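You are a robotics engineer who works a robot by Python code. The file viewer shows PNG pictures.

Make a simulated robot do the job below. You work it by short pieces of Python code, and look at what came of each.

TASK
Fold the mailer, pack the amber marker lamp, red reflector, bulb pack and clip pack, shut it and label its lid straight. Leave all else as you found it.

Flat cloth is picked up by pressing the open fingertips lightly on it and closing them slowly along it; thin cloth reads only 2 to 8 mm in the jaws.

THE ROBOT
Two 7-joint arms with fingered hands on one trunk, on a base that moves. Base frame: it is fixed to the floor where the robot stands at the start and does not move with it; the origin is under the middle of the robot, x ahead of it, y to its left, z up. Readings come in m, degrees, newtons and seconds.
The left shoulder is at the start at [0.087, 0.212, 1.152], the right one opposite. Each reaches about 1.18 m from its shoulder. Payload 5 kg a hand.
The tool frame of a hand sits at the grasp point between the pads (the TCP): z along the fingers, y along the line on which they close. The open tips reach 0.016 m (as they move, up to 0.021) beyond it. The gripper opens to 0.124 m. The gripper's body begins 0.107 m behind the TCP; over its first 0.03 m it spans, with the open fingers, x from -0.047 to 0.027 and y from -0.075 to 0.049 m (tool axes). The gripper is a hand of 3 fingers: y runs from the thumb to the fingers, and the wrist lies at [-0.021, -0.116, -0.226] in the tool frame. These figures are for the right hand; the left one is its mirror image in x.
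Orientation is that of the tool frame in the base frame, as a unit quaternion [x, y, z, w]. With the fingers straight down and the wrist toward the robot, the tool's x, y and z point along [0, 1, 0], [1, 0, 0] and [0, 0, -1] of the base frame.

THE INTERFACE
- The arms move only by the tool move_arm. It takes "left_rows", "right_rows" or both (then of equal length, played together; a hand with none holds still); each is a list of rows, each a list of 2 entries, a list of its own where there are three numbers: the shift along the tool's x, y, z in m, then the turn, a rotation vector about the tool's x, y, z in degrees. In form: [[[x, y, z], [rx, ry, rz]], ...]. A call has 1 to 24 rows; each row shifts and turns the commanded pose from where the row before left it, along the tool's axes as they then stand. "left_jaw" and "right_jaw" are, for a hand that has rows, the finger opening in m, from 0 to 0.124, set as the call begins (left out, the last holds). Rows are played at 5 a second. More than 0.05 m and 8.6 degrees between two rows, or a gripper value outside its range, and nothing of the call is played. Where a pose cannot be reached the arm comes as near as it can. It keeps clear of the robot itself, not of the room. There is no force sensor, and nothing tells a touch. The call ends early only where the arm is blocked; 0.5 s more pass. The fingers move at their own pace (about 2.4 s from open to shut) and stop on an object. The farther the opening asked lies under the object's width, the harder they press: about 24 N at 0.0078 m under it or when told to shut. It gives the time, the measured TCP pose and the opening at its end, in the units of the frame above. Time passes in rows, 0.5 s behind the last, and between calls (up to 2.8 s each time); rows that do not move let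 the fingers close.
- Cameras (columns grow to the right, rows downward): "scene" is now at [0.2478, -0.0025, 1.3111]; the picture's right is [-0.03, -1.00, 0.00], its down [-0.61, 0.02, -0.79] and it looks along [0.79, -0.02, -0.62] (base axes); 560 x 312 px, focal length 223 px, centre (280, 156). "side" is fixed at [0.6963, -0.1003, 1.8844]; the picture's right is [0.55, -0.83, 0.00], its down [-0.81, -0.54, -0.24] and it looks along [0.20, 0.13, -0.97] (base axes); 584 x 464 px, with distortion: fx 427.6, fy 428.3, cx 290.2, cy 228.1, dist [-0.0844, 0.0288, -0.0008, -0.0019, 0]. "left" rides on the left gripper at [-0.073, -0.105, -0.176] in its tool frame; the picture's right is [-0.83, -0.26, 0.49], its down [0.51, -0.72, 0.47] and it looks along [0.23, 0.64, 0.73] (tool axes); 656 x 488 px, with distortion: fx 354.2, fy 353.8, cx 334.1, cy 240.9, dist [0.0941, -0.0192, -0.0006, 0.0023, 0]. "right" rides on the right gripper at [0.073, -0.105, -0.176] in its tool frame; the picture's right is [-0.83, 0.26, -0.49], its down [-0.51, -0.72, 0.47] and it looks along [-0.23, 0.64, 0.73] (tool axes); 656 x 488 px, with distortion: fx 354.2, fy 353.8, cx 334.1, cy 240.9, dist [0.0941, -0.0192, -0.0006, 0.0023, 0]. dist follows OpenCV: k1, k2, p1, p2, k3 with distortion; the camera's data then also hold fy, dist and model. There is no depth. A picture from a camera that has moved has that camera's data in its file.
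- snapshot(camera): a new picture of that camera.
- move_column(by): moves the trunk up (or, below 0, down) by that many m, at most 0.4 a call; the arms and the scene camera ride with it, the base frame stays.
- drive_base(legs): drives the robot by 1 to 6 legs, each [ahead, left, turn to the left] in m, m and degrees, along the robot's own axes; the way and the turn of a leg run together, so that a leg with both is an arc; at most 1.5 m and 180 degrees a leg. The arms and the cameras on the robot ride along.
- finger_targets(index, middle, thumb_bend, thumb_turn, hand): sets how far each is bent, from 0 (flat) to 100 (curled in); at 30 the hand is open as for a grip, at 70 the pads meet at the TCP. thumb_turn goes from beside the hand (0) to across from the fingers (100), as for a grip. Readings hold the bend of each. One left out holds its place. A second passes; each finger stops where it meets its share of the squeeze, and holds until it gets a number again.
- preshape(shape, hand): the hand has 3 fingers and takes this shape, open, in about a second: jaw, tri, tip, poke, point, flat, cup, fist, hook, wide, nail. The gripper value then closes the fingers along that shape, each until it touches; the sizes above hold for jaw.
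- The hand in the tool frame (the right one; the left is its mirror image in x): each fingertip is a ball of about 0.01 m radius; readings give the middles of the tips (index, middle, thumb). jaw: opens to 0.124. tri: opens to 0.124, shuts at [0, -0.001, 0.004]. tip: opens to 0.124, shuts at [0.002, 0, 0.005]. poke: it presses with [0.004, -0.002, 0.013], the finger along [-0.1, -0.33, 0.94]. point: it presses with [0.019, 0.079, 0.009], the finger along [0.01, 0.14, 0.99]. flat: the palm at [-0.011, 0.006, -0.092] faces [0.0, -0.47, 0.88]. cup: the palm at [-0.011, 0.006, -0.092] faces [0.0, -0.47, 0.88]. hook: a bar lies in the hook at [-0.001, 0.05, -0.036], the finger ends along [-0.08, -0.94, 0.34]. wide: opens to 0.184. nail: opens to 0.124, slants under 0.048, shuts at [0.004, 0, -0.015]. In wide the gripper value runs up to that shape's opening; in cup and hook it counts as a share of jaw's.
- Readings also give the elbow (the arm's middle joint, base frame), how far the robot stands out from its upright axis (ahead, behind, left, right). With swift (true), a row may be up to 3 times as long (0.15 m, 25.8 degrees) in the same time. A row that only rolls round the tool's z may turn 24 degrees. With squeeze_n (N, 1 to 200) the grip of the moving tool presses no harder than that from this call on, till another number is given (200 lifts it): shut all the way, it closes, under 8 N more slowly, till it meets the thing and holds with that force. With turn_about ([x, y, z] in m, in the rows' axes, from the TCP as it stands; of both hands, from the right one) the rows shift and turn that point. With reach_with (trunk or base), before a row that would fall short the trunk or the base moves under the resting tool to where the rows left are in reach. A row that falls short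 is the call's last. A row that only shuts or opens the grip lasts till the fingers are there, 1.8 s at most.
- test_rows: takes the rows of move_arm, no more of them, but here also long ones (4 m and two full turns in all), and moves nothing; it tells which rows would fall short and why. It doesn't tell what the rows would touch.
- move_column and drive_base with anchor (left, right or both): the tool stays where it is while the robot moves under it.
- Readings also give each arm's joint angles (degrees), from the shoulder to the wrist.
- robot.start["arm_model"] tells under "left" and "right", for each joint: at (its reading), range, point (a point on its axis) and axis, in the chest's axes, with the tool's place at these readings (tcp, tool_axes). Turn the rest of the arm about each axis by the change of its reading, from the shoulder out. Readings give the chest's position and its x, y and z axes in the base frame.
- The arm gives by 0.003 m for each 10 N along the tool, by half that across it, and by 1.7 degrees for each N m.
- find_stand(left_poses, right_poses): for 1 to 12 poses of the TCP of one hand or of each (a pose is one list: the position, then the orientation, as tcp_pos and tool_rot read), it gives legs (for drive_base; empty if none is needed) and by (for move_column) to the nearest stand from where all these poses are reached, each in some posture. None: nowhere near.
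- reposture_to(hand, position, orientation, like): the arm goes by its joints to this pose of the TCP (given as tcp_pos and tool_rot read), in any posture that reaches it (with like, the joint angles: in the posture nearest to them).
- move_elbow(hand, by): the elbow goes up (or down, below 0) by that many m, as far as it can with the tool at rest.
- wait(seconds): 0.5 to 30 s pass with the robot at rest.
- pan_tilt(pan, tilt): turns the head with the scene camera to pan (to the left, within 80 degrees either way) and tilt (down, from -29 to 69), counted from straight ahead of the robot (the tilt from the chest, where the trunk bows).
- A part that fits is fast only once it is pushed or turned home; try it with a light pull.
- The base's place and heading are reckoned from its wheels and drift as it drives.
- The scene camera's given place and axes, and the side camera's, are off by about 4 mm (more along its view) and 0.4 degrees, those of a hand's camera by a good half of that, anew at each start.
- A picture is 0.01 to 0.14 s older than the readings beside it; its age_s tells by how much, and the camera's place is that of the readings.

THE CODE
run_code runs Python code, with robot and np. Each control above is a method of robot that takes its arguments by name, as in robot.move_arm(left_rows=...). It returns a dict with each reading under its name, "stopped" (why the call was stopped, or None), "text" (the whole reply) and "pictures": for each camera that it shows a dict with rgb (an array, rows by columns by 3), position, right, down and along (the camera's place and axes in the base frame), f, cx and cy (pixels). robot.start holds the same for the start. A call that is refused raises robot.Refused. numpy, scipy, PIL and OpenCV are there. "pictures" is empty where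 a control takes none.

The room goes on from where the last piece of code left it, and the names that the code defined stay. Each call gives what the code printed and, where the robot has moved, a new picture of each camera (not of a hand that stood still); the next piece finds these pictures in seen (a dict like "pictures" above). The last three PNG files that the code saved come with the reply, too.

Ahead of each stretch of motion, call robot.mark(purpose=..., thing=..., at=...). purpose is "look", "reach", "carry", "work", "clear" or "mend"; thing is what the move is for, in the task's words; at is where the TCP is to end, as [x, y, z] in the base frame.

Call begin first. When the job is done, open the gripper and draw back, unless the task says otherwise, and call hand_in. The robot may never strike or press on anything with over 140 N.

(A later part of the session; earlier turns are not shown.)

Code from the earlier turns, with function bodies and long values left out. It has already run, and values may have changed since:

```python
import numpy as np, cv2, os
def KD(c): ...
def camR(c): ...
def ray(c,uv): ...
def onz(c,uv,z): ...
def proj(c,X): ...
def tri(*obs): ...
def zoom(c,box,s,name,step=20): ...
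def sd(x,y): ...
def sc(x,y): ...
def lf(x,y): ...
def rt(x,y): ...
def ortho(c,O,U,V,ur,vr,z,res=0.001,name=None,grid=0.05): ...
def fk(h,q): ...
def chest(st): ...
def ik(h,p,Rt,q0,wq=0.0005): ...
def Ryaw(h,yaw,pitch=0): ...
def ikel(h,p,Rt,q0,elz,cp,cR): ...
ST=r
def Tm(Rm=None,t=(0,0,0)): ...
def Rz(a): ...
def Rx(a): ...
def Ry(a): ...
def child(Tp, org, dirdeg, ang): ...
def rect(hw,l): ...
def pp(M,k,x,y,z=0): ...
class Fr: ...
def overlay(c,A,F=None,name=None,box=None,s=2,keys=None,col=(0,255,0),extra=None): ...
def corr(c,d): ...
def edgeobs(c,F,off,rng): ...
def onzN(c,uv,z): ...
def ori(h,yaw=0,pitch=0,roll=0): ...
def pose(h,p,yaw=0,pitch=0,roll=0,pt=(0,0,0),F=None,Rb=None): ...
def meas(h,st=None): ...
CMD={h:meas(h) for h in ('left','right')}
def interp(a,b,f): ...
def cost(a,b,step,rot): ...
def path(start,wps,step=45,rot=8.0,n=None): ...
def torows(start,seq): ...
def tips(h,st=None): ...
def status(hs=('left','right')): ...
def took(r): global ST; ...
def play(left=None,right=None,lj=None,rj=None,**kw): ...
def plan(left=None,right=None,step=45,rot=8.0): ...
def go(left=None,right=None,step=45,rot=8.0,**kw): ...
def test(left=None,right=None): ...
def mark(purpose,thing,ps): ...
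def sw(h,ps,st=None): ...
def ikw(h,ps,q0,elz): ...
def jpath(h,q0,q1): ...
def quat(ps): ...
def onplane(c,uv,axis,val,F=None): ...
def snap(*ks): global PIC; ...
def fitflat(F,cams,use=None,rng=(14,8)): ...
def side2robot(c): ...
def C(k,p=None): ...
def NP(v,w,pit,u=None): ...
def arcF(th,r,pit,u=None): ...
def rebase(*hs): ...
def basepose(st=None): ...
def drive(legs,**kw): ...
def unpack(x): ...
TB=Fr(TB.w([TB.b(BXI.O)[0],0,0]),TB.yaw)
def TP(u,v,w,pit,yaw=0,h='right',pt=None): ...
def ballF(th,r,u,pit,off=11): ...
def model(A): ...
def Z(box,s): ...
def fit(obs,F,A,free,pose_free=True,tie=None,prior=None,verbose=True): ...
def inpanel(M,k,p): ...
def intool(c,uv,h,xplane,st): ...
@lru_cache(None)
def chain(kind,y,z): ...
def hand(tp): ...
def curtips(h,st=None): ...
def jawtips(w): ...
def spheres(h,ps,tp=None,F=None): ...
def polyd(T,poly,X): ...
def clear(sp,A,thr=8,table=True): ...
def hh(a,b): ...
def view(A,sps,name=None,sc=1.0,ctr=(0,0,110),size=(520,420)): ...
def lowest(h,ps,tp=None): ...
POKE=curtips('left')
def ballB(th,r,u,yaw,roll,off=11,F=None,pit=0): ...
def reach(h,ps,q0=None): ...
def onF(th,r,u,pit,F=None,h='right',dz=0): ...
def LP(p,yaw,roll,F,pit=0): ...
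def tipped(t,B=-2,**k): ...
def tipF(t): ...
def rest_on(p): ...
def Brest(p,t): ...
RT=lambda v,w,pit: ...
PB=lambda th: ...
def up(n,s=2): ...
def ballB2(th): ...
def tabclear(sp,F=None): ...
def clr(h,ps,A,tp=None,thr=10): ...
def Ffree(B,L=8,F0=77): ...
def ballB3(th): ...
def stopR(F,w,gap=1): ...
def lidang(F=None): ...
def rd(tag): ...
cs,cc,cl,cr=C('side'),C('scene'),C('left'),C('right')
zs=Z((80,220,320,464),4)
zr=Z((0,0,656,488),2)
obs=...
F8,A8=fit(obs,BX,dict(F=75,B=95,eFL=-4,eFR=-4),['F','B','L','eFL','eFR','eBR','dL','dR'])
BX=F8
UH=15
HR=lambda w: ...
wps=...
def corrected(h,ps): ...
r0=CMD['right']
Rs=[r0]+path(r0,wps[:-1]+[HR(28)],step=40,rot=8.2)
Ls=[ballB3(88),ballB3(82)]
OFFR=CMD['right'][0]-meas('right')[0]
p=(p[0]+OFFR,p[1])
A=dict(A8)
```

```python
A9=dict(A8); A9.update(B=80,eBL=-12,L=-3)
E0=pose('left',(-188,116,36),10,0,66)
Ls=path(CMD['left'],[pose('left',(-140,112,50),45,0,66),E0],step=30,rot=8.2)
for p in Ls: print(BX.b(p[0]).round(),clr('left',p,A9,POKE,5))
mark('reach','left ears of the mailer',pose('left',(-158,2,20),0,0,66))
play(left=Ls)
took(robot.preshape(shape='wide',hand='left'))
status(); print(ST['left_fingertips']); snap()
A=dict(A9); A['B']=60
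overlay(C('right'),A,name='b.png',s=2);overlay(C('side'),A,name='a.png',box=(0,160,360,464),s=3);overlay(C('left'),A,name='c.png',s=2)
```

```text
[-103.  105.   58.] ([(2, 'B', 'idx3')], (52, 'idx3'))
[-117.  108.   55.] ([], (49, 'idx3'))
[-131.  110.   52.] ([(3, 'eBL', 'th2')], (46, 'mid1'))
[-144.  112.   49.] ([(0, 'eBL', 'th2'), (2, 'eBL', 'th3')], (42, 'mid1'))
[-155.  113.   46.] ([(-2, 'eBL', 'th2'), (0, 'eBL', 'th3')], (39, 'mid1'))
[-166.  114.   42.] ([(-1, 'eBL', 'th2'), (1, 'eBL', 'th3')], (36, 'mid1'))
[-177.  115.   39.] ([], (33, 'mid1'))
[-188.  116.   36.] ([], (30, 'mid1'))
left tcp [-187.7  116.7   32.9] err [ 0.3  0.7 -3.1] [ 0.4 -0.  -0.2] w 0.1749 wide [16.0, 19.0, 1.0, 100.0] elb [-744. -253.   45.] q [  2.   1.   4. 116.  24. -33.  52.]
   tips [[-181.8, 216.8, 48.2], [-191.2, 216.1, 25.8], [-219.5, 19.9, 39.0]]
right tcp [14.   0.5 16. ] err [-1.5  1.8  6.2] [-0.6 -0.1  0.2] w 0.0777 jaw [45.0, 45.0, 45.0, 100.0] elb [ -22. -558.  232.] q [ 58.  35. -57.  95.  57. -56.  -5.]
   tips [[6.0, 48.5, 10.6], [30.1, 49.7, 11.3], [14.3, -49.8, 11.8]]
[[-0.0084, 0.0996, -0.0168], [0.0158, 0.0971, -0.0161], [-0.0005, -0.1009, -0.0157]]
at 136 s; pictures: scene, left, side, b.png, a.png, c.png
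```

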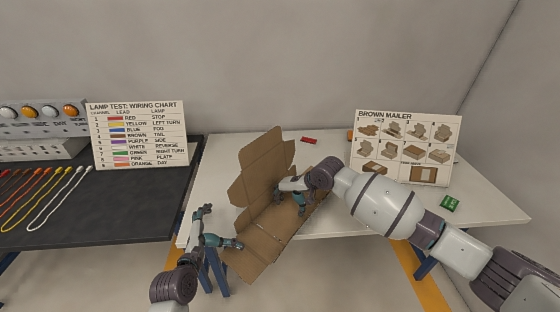

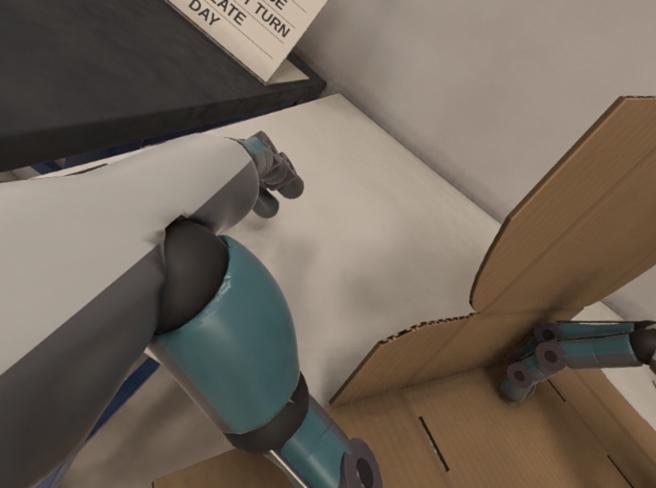

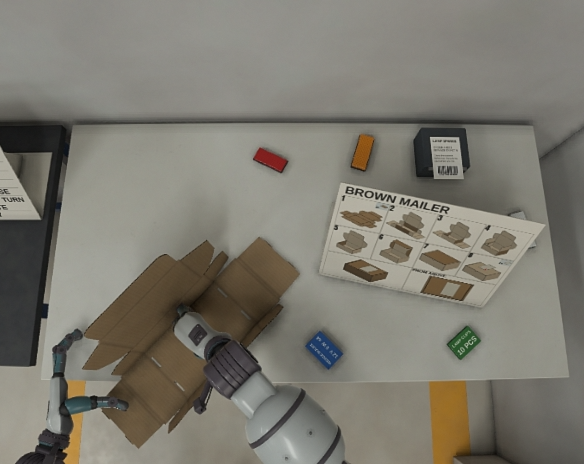

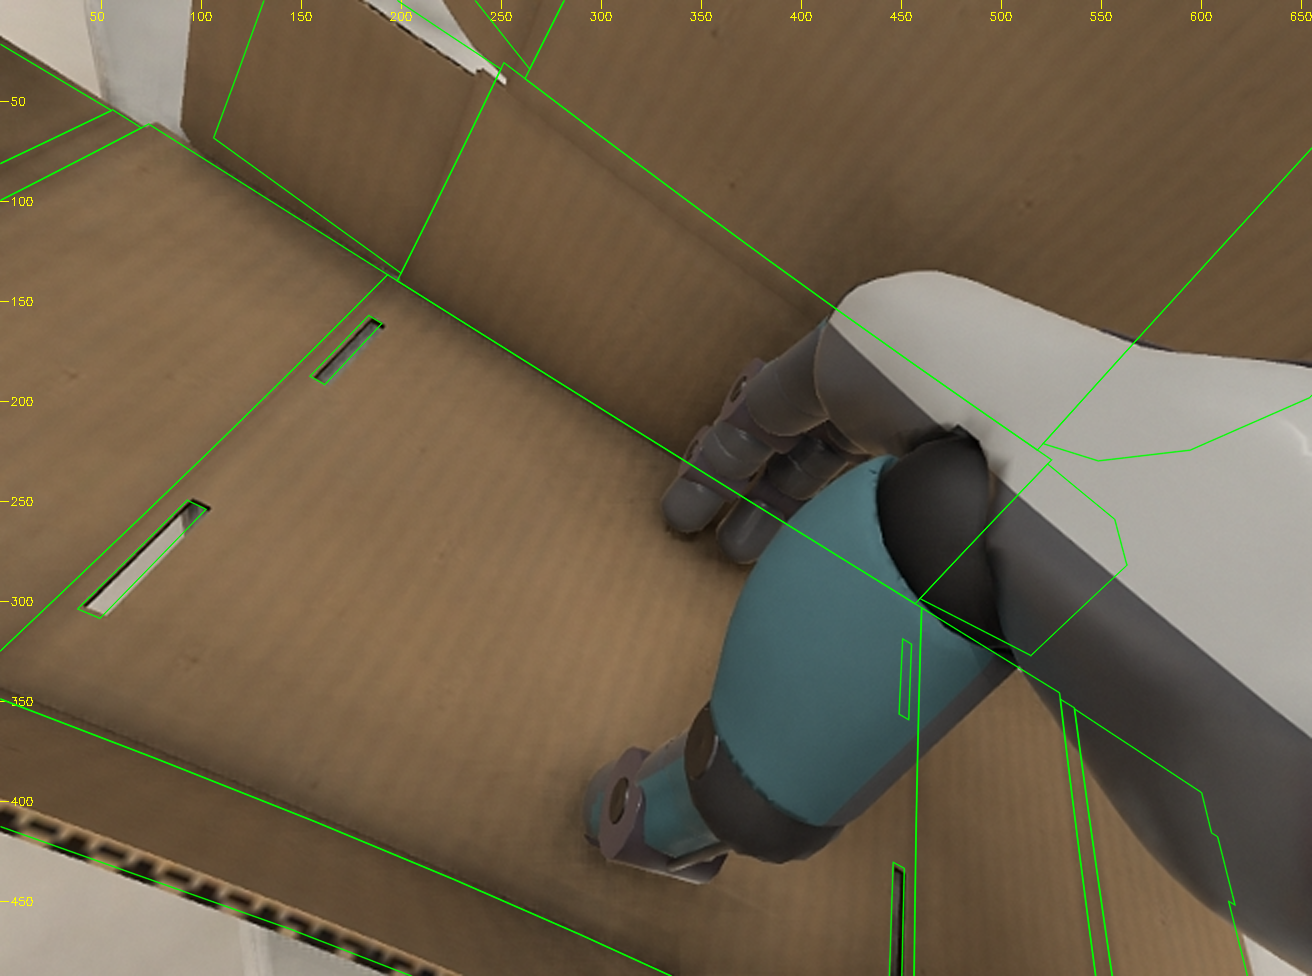

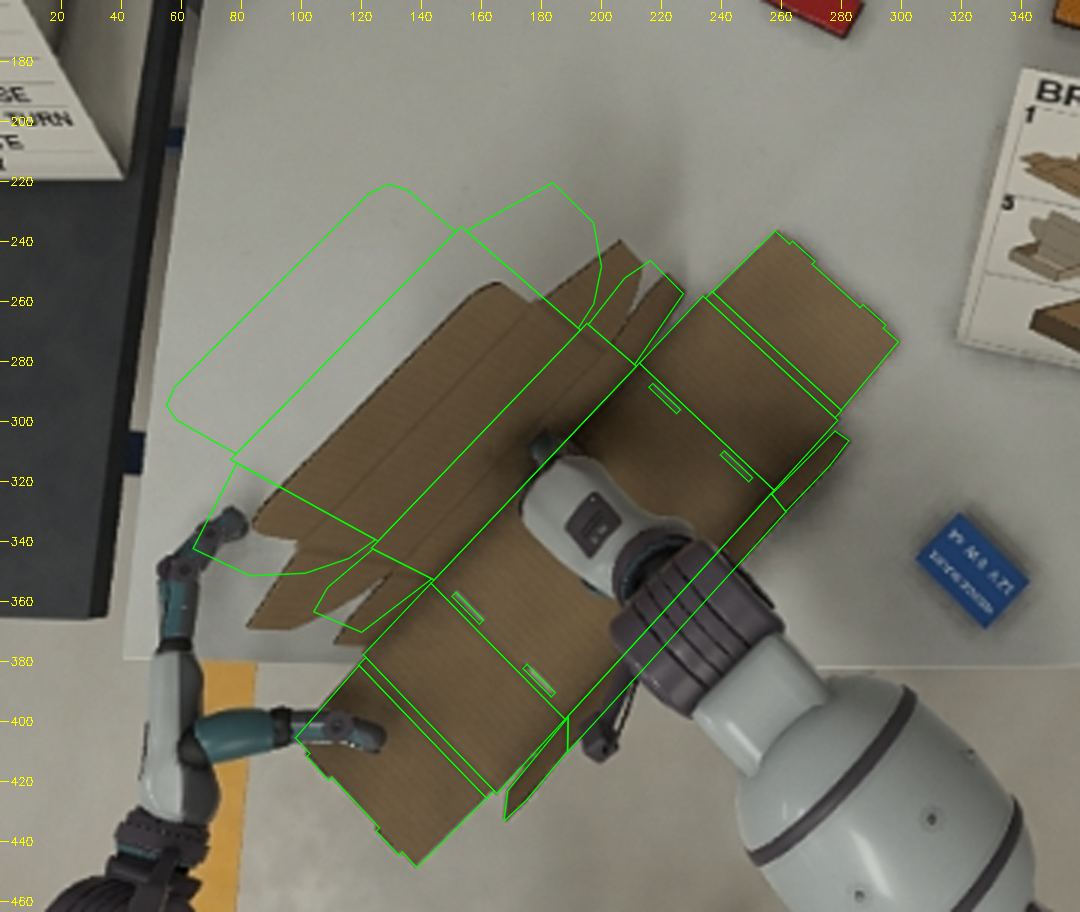

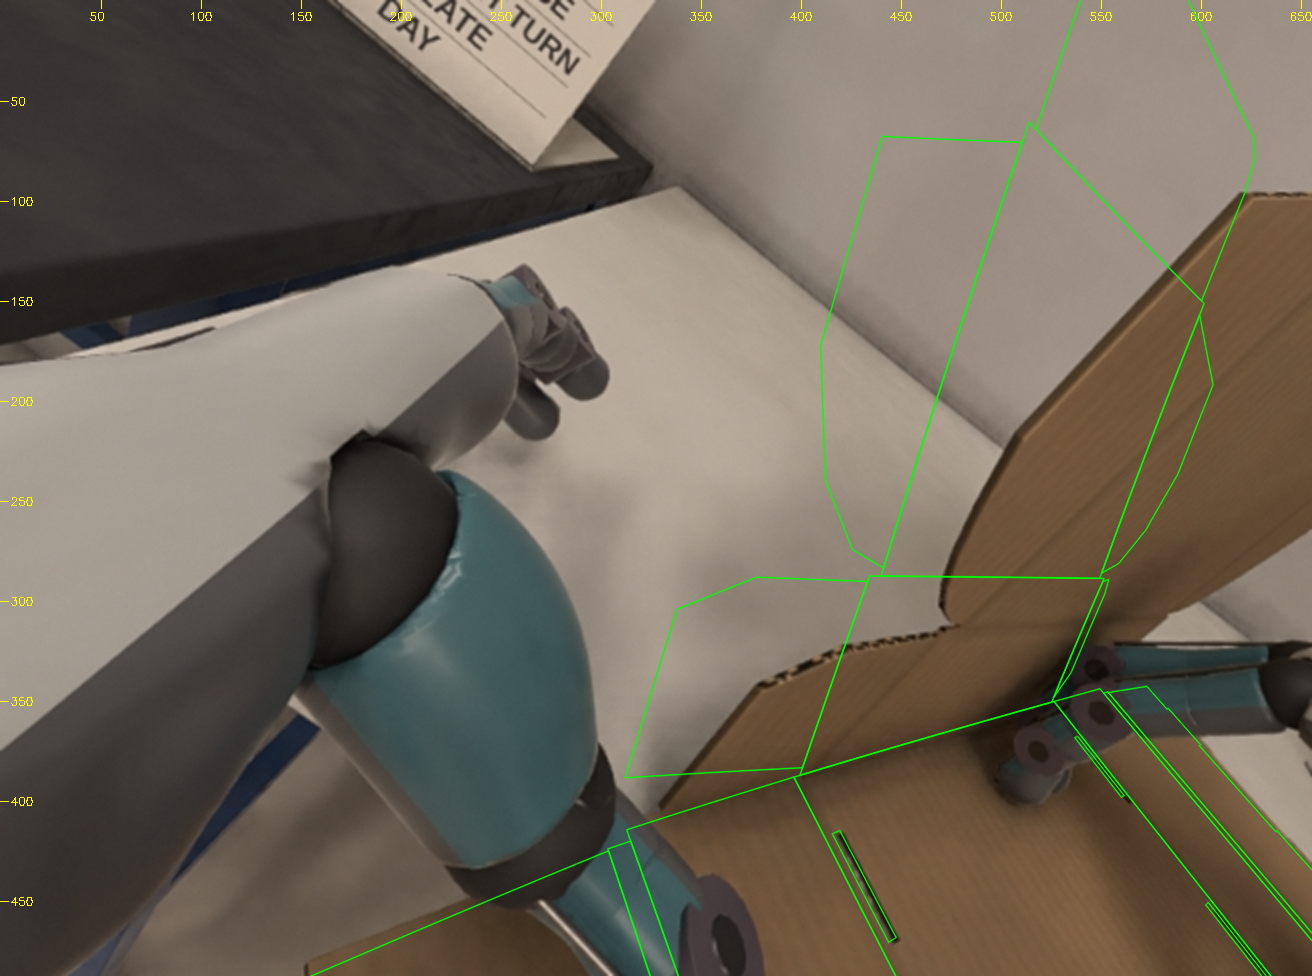

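```python
cs,cc,cl,cr=C('side'),C('scene'),C('left'),C('right')
zs=Z((0,160,360,464),3); zr=Z((0,0,656,488),2)
obs=[(cs,zs(417,867),'iL',(-70.5,73.7)),(cs,zs(294,738),'iL',(70.5,73.7)),(cs,zs(899,341),'iR',(70.5,73.7)),(cs,zs(776,232),'iR',(-70.5,73.7)),
(cs,zs(505,821),'eFL',(-59,72)),(cs,zs(849,440),'eFR',(59,72)),(cs,zs(247,627),'dL',(119,66.7)),(cs,zs(620,240),'dR',(-119,66.7)),(cs,zs(333,643),'eBL',(59,72)),(cs,zs(668,274),'eBR',(-59,72)),
(cr,zr(346,351),'base',(-114,41)),(cr,zr(143,558),'base',(-114,-41)),(cr,zr(482,69),'B',(-117.5,76.5)),(cl,zr(757,688),'eBL',(59,72)),(cl,zr(659,806),'eBL',(3.5,72)),(cl,zr(1240,193),'dL',(119,66.7)),(cl,zr(868,885),'base',(-114,41))]
F9,A9=fit(obs,BX,dict(F=73,B=84,eFL=-4,eFR=-4),['F','B','L','eFL','eFR','eBR','eBL'])
WT=lambda w:np.interp(w,[0,0.078,0.124,0.15,0.18],[0,1,2,3,4])
def widetips(w):
    y=w*500+10; z=np.interp(w,[0,0.09,0.124,0.15,0.18],[5,5,3,-4,-17]); return np.array([[8.5,y,z],[-16,y,z],[0,-y-.5,z-1.5]])
RL=68
def earpose(al,d=56,w=27):
    a=np.radians(al); u=-117.5-d*np.cos(a)-11*np.sin(a); hv=77-d*np.sin(a)+11*np.cos(a); op=(hv-10)/500
    t=widetips(op)
    return pose('left',(u,0,w),0,0,RL,pt=(0,0,t[2][2]+1)),op
for al in (-5,10,25,45,60,75,90,105,120,135):
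    ps,op=earpose(al); A=dict(A9); A.update(F=90,B=90,eFL=al,eBL=al)
    print(al,round(op,3),BX.b(ps[0]).round(),clr('left',ps,A,widetips(op),4),hh(spheres('left',ps,widetips(op)),spheres('right',meas('right'))))
print(reach('left',earpose(0)[0]),reach('left',earpose(120)[0]))
```

```text
dpose [ 0.6 -1.1 -0.2] {'F': 74.3, 'B': 81.4, 'L': 0.2, 'eFL': -5.1, 'eFR': -3.0, 'eBR': -10.8, 'eBL': -1.4} res [0.1 0.7 0.6 0.4 0.1 0.1 0.5 0.6 0.1 0.  0.7 1.  1.6 1.  1.8 1.6 0.6]
-5 0.166 [-162.   -0.   23.] ([(-4, 'eBL', 'idx2'), (-4, 'eFL', 'th3'), (-3, 'eFL', 'th2'), (-2, 'eBL', 'idx3'), (-1, 'eBL', 'mid3'), (1, 'eBL', 'mid2')], (5, 'mid3')) (156, 'idx3', 'idx1')
10 0.136 [-174.   -0.   27.] ([(0, 'eBL', 'idx3'), (1, 'eBL', 'mid3'), (1, 'eFL', 'th3'), (2, 'oL', 'mid3'), (3, 'eBL', 'idx2'), (4, 'eFL', 'th2')], (4, 'mid3')) (156, 'idx3', 'idx1')
25 0.107 [-176.   -0.   28.] ([(-1, 'eBL', 'idx3'), (1, 'eFL', 'th3'), (2, 'oL', 'mid3'), (3, 'eBL', 'mid3')], (4, 'mid3')) (153, 'idx3', 'idx1')
45 0.07 [-169.   -0.   29.] ([(-2, 'eBL', 'idx3'), (1, 'eFL', 'th3'), (2, 'oL', 'mid3')], (4, 'mid3')) (146, 'idx3', 'idx2')
60 0.048 [-159.    0.   29.] ([(-3, 'eBL', 'idx3'), (1, 'eFL', 'th3'), (2, 'oL', 'mid3')], (4, 'mid3')) (137, 'idx3', 'idx2')
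75 0.032 [-147.    0.   29.] ([(-3, 'eBL', 'idx3'), (1, 'eFL', 'th3'), (2, 'oL', 'mid3')], (4, 'mid3')) (127, 'idx3', 'idx2')
90 0.022 [-133.    0.   29.] ([(-3, 'eBL', 'idx3'), (0, 'eFL', 'th3'), (2, 'oL', 'mid3')], (4, 'mid3')) (114, 'idx3', 'idx2')
105 0.02 [-118.   -0.   29.] ([(-3, 'eBL', 'idx3'), (0, 'eFL', 'th3'), (2, 'base', 'mid3'), (3, 'oL', 'mid3')], (4, 'mid3')) (100, 'idx3', 'idx2')
120 0.026 [-103.    0.   29.] ([(-3, 'eBL', 'idx3'), (0, 'eFL', 'th3'), (2, 'base', 'mid3'), (3, 'eBL', 'idx2')], (4, 'mid3')) (86, 'idx3', 'idx2')
135 0.039 [-90.  -0.  29.] ([(-2, 'eBL', 'idx3'), (-1, 'eBL', 'idx2'), (-1, 'eFL', 'th2'), (0, 'eFL', 'th3'), (2, 'base', 'mid3')], (4, 'mid3')) (71, 'idx3', 'idx2')
(array([ -9., -21.,  -0., 119.,   5., -23.,  51.]), 0, 0, array([ -93., -700.,   96.])) (array([ -3., -21.,  -4., 114.,  -9., -24.,  64.]), 0, 0, array([ -89., -655.,   83.]))
at 136 s; pictures: none, as the robot has not moved
```

```python
BX=F9
rebase('left')
def EP(u,v=0,yaw=0,w=31): return pose('left',(u,v,w),yaw,0,RL)
Ls=path(CMD['left'],[EP(-187,30,10),EP(-182,-4,9),EP(-170,-6,4),EP(-160,-4,0)],step=30,rot=8)
for p in Ls: print(BX.b(p[0]).round(),clr('left',p,A9,widetips(0.18),4))
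test(Ls+[EP(-165),EP(-130),EP(-100)])
play(left=Ls)
mark('work','left ears of the mailer',EP(-104))
play(left=[EP(-163,-2),EP(-166,0),EP(-168),EP(-169),EP(-169),EP(-168),EP(-167),EP(-166),EP(-165)],lj=0.075)
status(); snap()
A=dict(A9); A.update(F=90,B=90,eFL=42,eBL=42)
overlay(C('right'),A,name='b.png',s=2);overlay(C('left'),A,name='c.png',s=2)
```

```text
[-188.   91.   32.] ([], (17, 'mid3'))
[-188.   65.   32.] ([], (16, 'mid3'))
[-187.   40.   31.] ([], (15, 'mid3'))
[-185.   14.   31.] ([], (15, 'mid3'))
[-177.   -5.   31.] ([(-1, 'eBL', 'idx3'), (0, 'eBL', 'idx2')], (15, 'mid3'))
[-160.   -4.   31.] ([(-5, 'eFL', 'th3'), (-4, 'eBL', 'idx2'), (-4, 'eBL', 'idx3'), (-3, 'eFL', 'th2'), (2, 'eBL', 'mid3')], (15, 'mid3'))
every row is in reach
left fingertips at the last pose, as now bent (base frame): [[0.468, 0.191, 0.869], [0.46, 0.192, 0.846], [0.436, -0.01, 0.862]]
left tcp [-164.6    0.8   33.2] err [0.4 0.8 2.2] [ 0.2 -0.3  0.2] w 0.0983 wide [38.0, 42.0, 39.0, 98.0] elb [-815. -208.   59.] q [ -1.  13. -24. 120. -41. -38. 124.]
   tips [[-154.7, 55.5, 38.0], [-165.8, 53.7, 17.6], [-162.1, -61.1, 32.4]]
right tcp [15.7  0.7 15.7] err [0.7 0.9 5.9] [-0.4 -0.4  0.3] w 0.0762 jaw [45.0, 45.0, 45.0, 100.0] elb [ -21. -557.  232.] q [ 58.  36. -57.  95.  57. -56.  -5.]
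   tips [[7.4, 48.7, 10.4], [30.9, 48.9, 12.4], [17.8, -50.3, 12.3]]
at 142 s; pictures: scene, left, side, b.png, c.png
```

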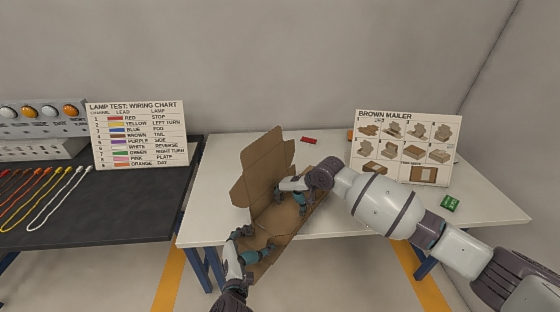

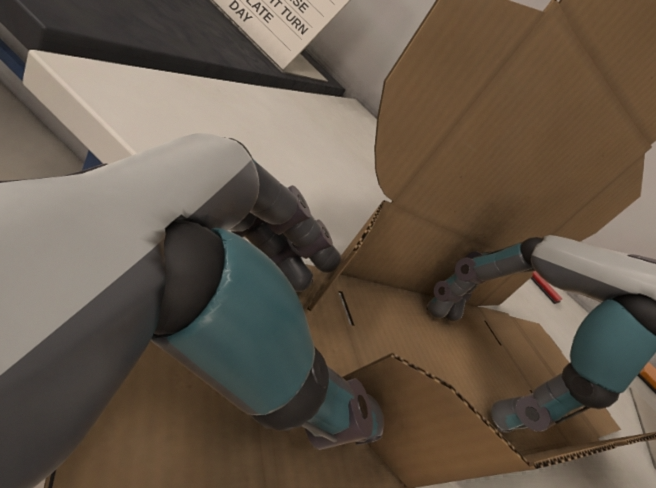

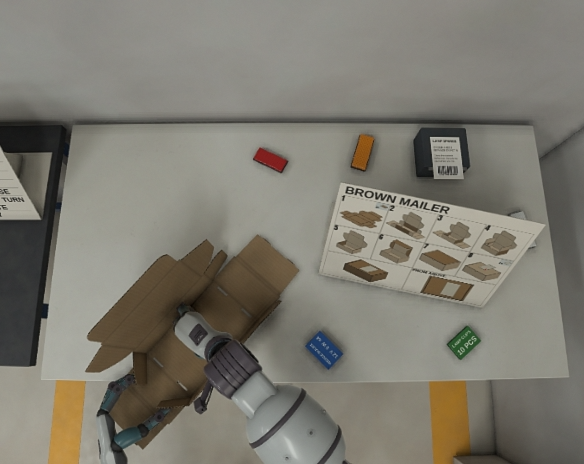

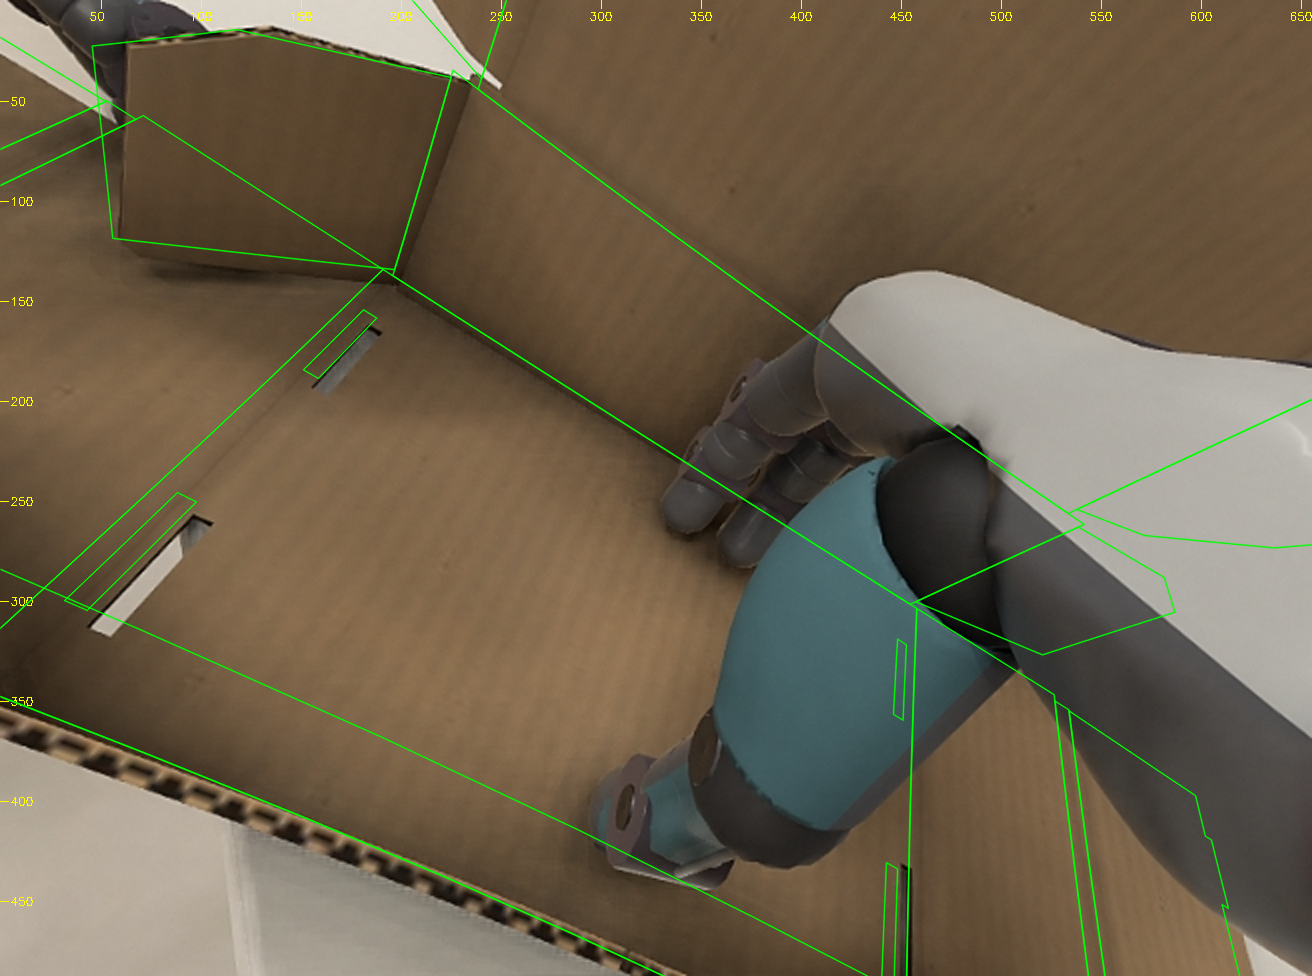

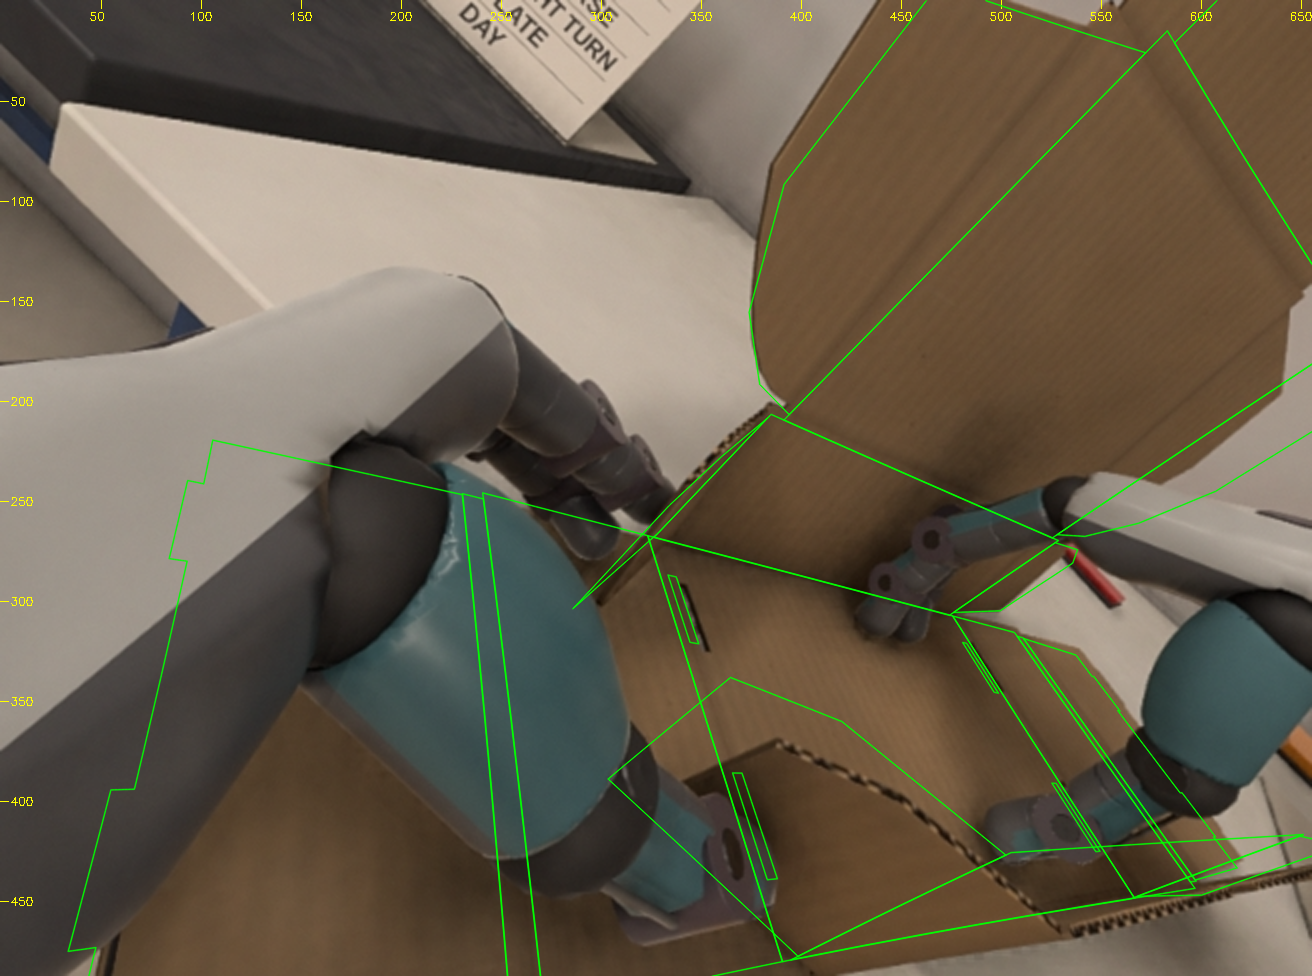

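```python
r=robot.snapshot(camera='left'); print(r['text'][:1500]); 
if 'left_width' in r: took(r); status()
snap()
cs,cc,cl,cr=C('side'),C('scene'),C('left'),C('right')
zoom(cl,(0,0,656,488),2,'c.png',50); zoom(cr,(0,0,656,488),2,'b.png',50)
```

```text
taken
at 142 s; pictures: c.png, b.png
```

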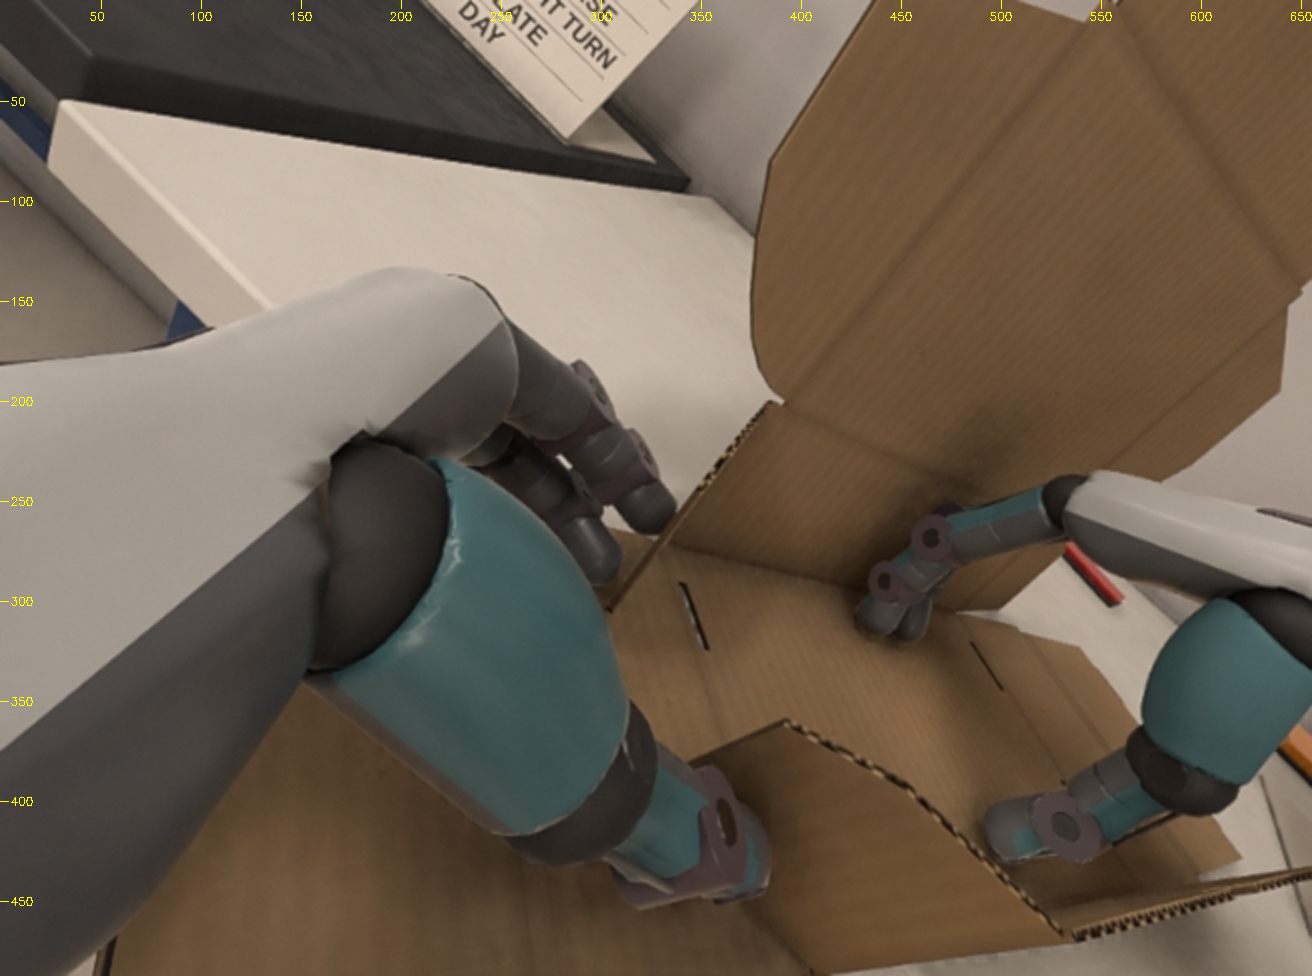

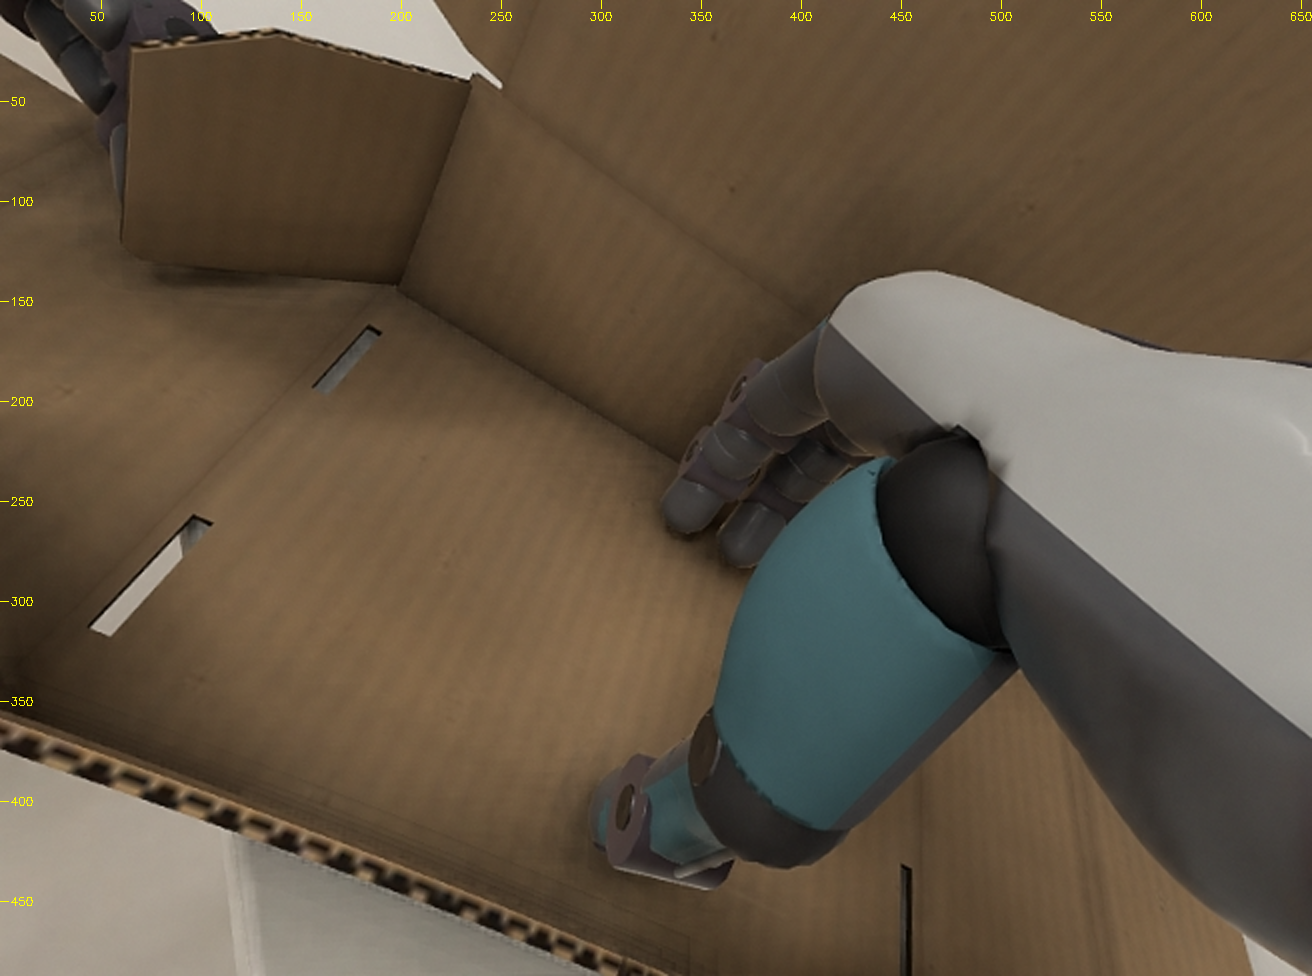

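```python
play(left=[EP(u) for u in (-165,-164,-162,-159,-155,-150,-145,-140,-135)],lj=0.018)
status(); snap()
cs,cc,cl,cr=C('side'),C('scene'),C('left'),C('right')
zoom(cl,(0,0,656,488),2,'c.png',50); zoom(cr,(0,0,656,488),2,'b.png',50)
```

```text
left tcp [-135.1   -0.6   32.9] err [-0.1 -0.6  1.9] [ 0.1 -0.2  0.1] w 0.0792 wide [47.0, 52.0, 41.0, 99.0] elb [-784. -191.   51.] q [  3.  12. -27. 117. -42. -40. 125.]
   tips [[-127.8, 44.4, 38.1], [-137.1, 37.0, 16.2], [-130.3, -52.3, 30.9]]
right tcp [15.7  0.9 15.7] err [0.7 1.1 5.9] [-0.4 -0.4  0.3] w 0.0763 jaw [45.0, 46.0, 45.0, 100.0] elb [ -21. -557.  232.] q [ 58.  36. -57.  95.  57. -56.  -5.]
   tips [[7.4, 48.9, 10.4], [30.9, 49.1, 12.4], [17.8, -50.1, 12.3]]
at 145 s; pictures: scene, left, side, c.png, b.png
```

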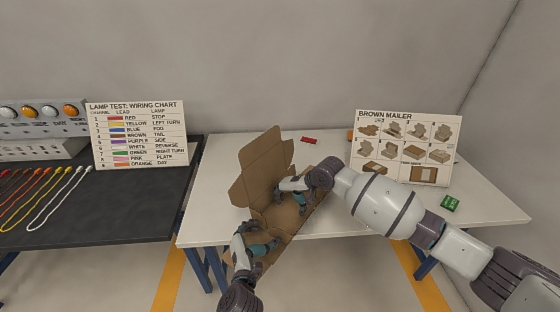

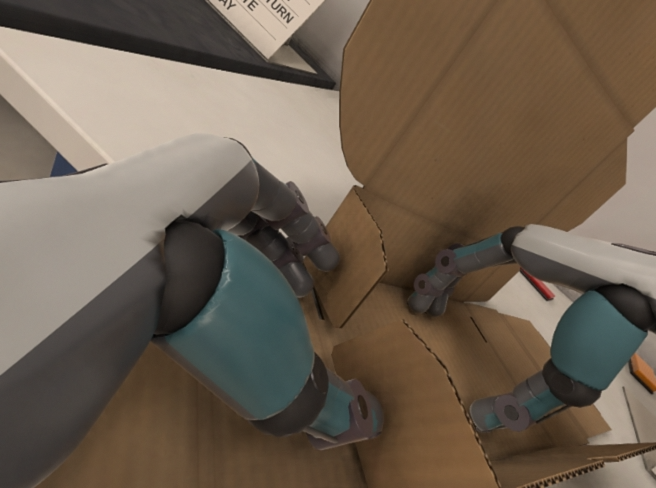

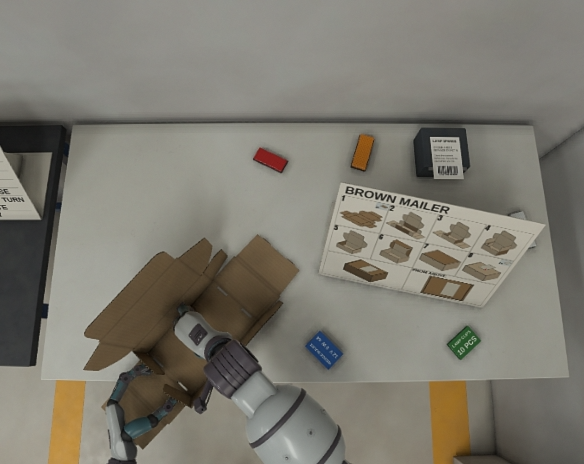

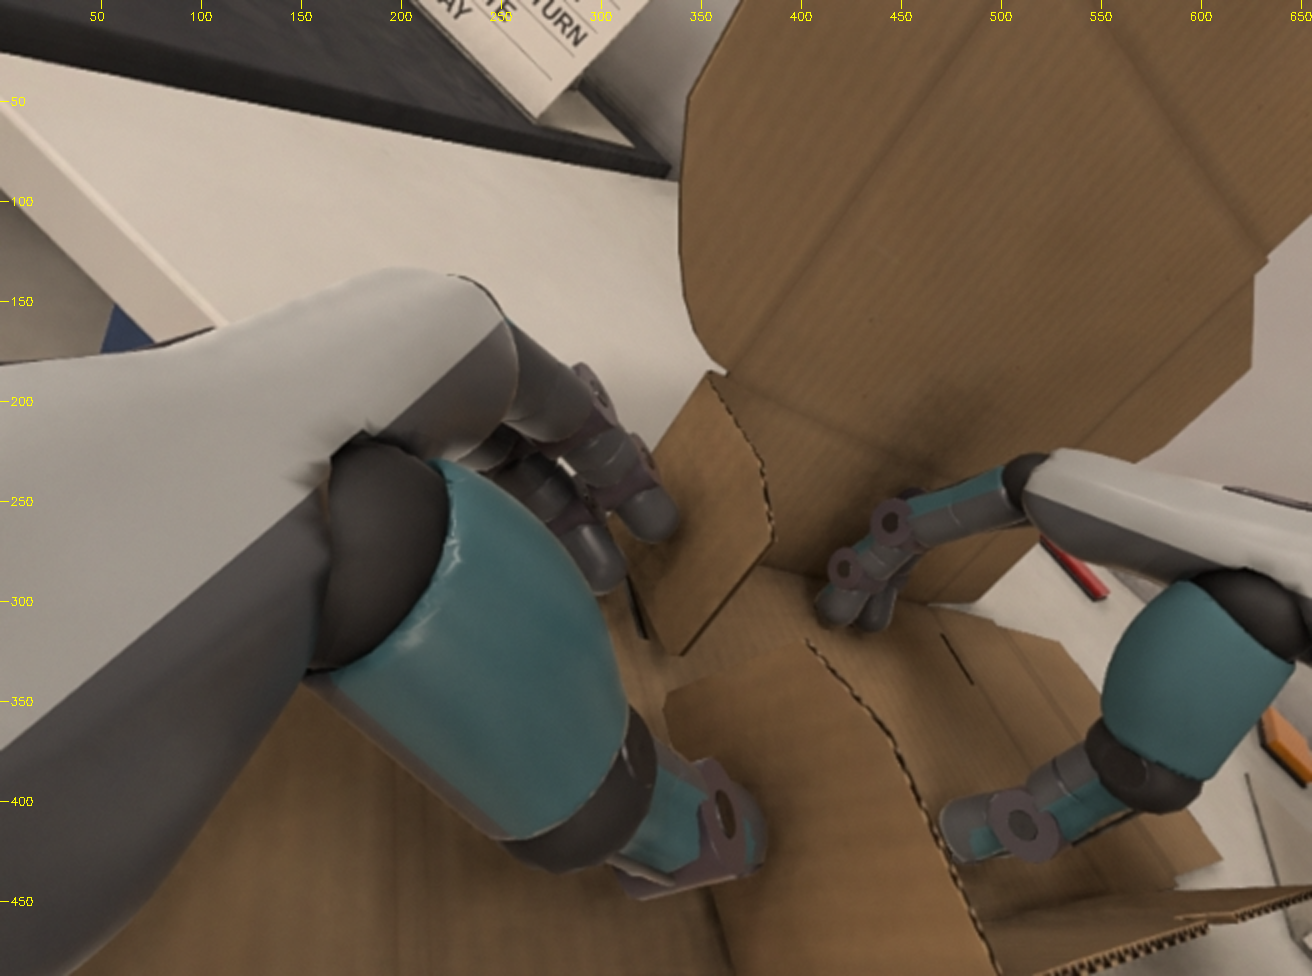

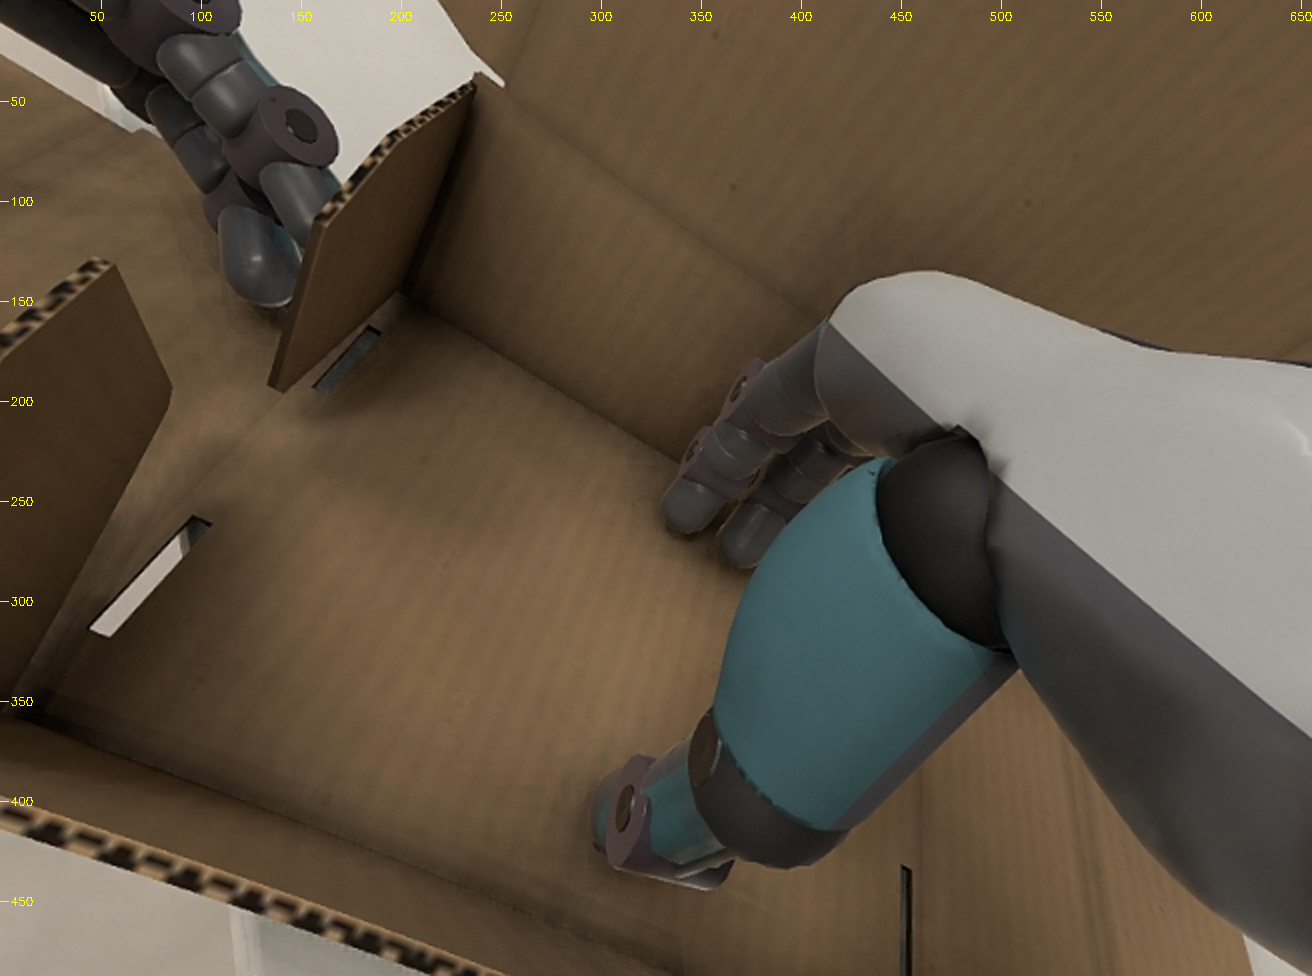

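```python
play(left=[EP(u,1) for u in (-127,-119,-112,-106,-103)],lj=0.072)
status(); snap()
cs,cc,cl,cr=C('side'),C('scene'),C('left'),C('right')
zoom(cl,(0,0,656,488),2,'c.png',50); zoom(cr,(0,0,656,488),2,'b.png',50)
```

```text
left tcp [-102.3    0.3   32.5] err [ 0.7 -0.7  1.5] [ 0.2 -0.3  0.2] w 0.0673 wide [48.0, 47.0, 49.0, 100.0] elb [-754. -165.   51.] q [  8.  13. -30. 114. -42. -43. 128.]
   tips [[-93.9, 44.6, 39.2], [-103.3, 45.8, 15.9], [-99.6, -44.7, 32.1]]
right tcp [15.6  0.8 15.7] err [0.6 1.  5.9] [-0.4 -0.4  0.3] w 0.0763 jaw [45.0, 46.0, 45.0, 100.0] elb [ -21. -554.  235.] q [ 58.  36. -57.  95.  57. -56.  -5.]
   tips [[7.3, 48.8, 10.4], [30.8, 49.0, 12.4], [17.7, -50.2, 12.3]]
at 146 s; pictures: scene, left, side, c.png, b.png
```

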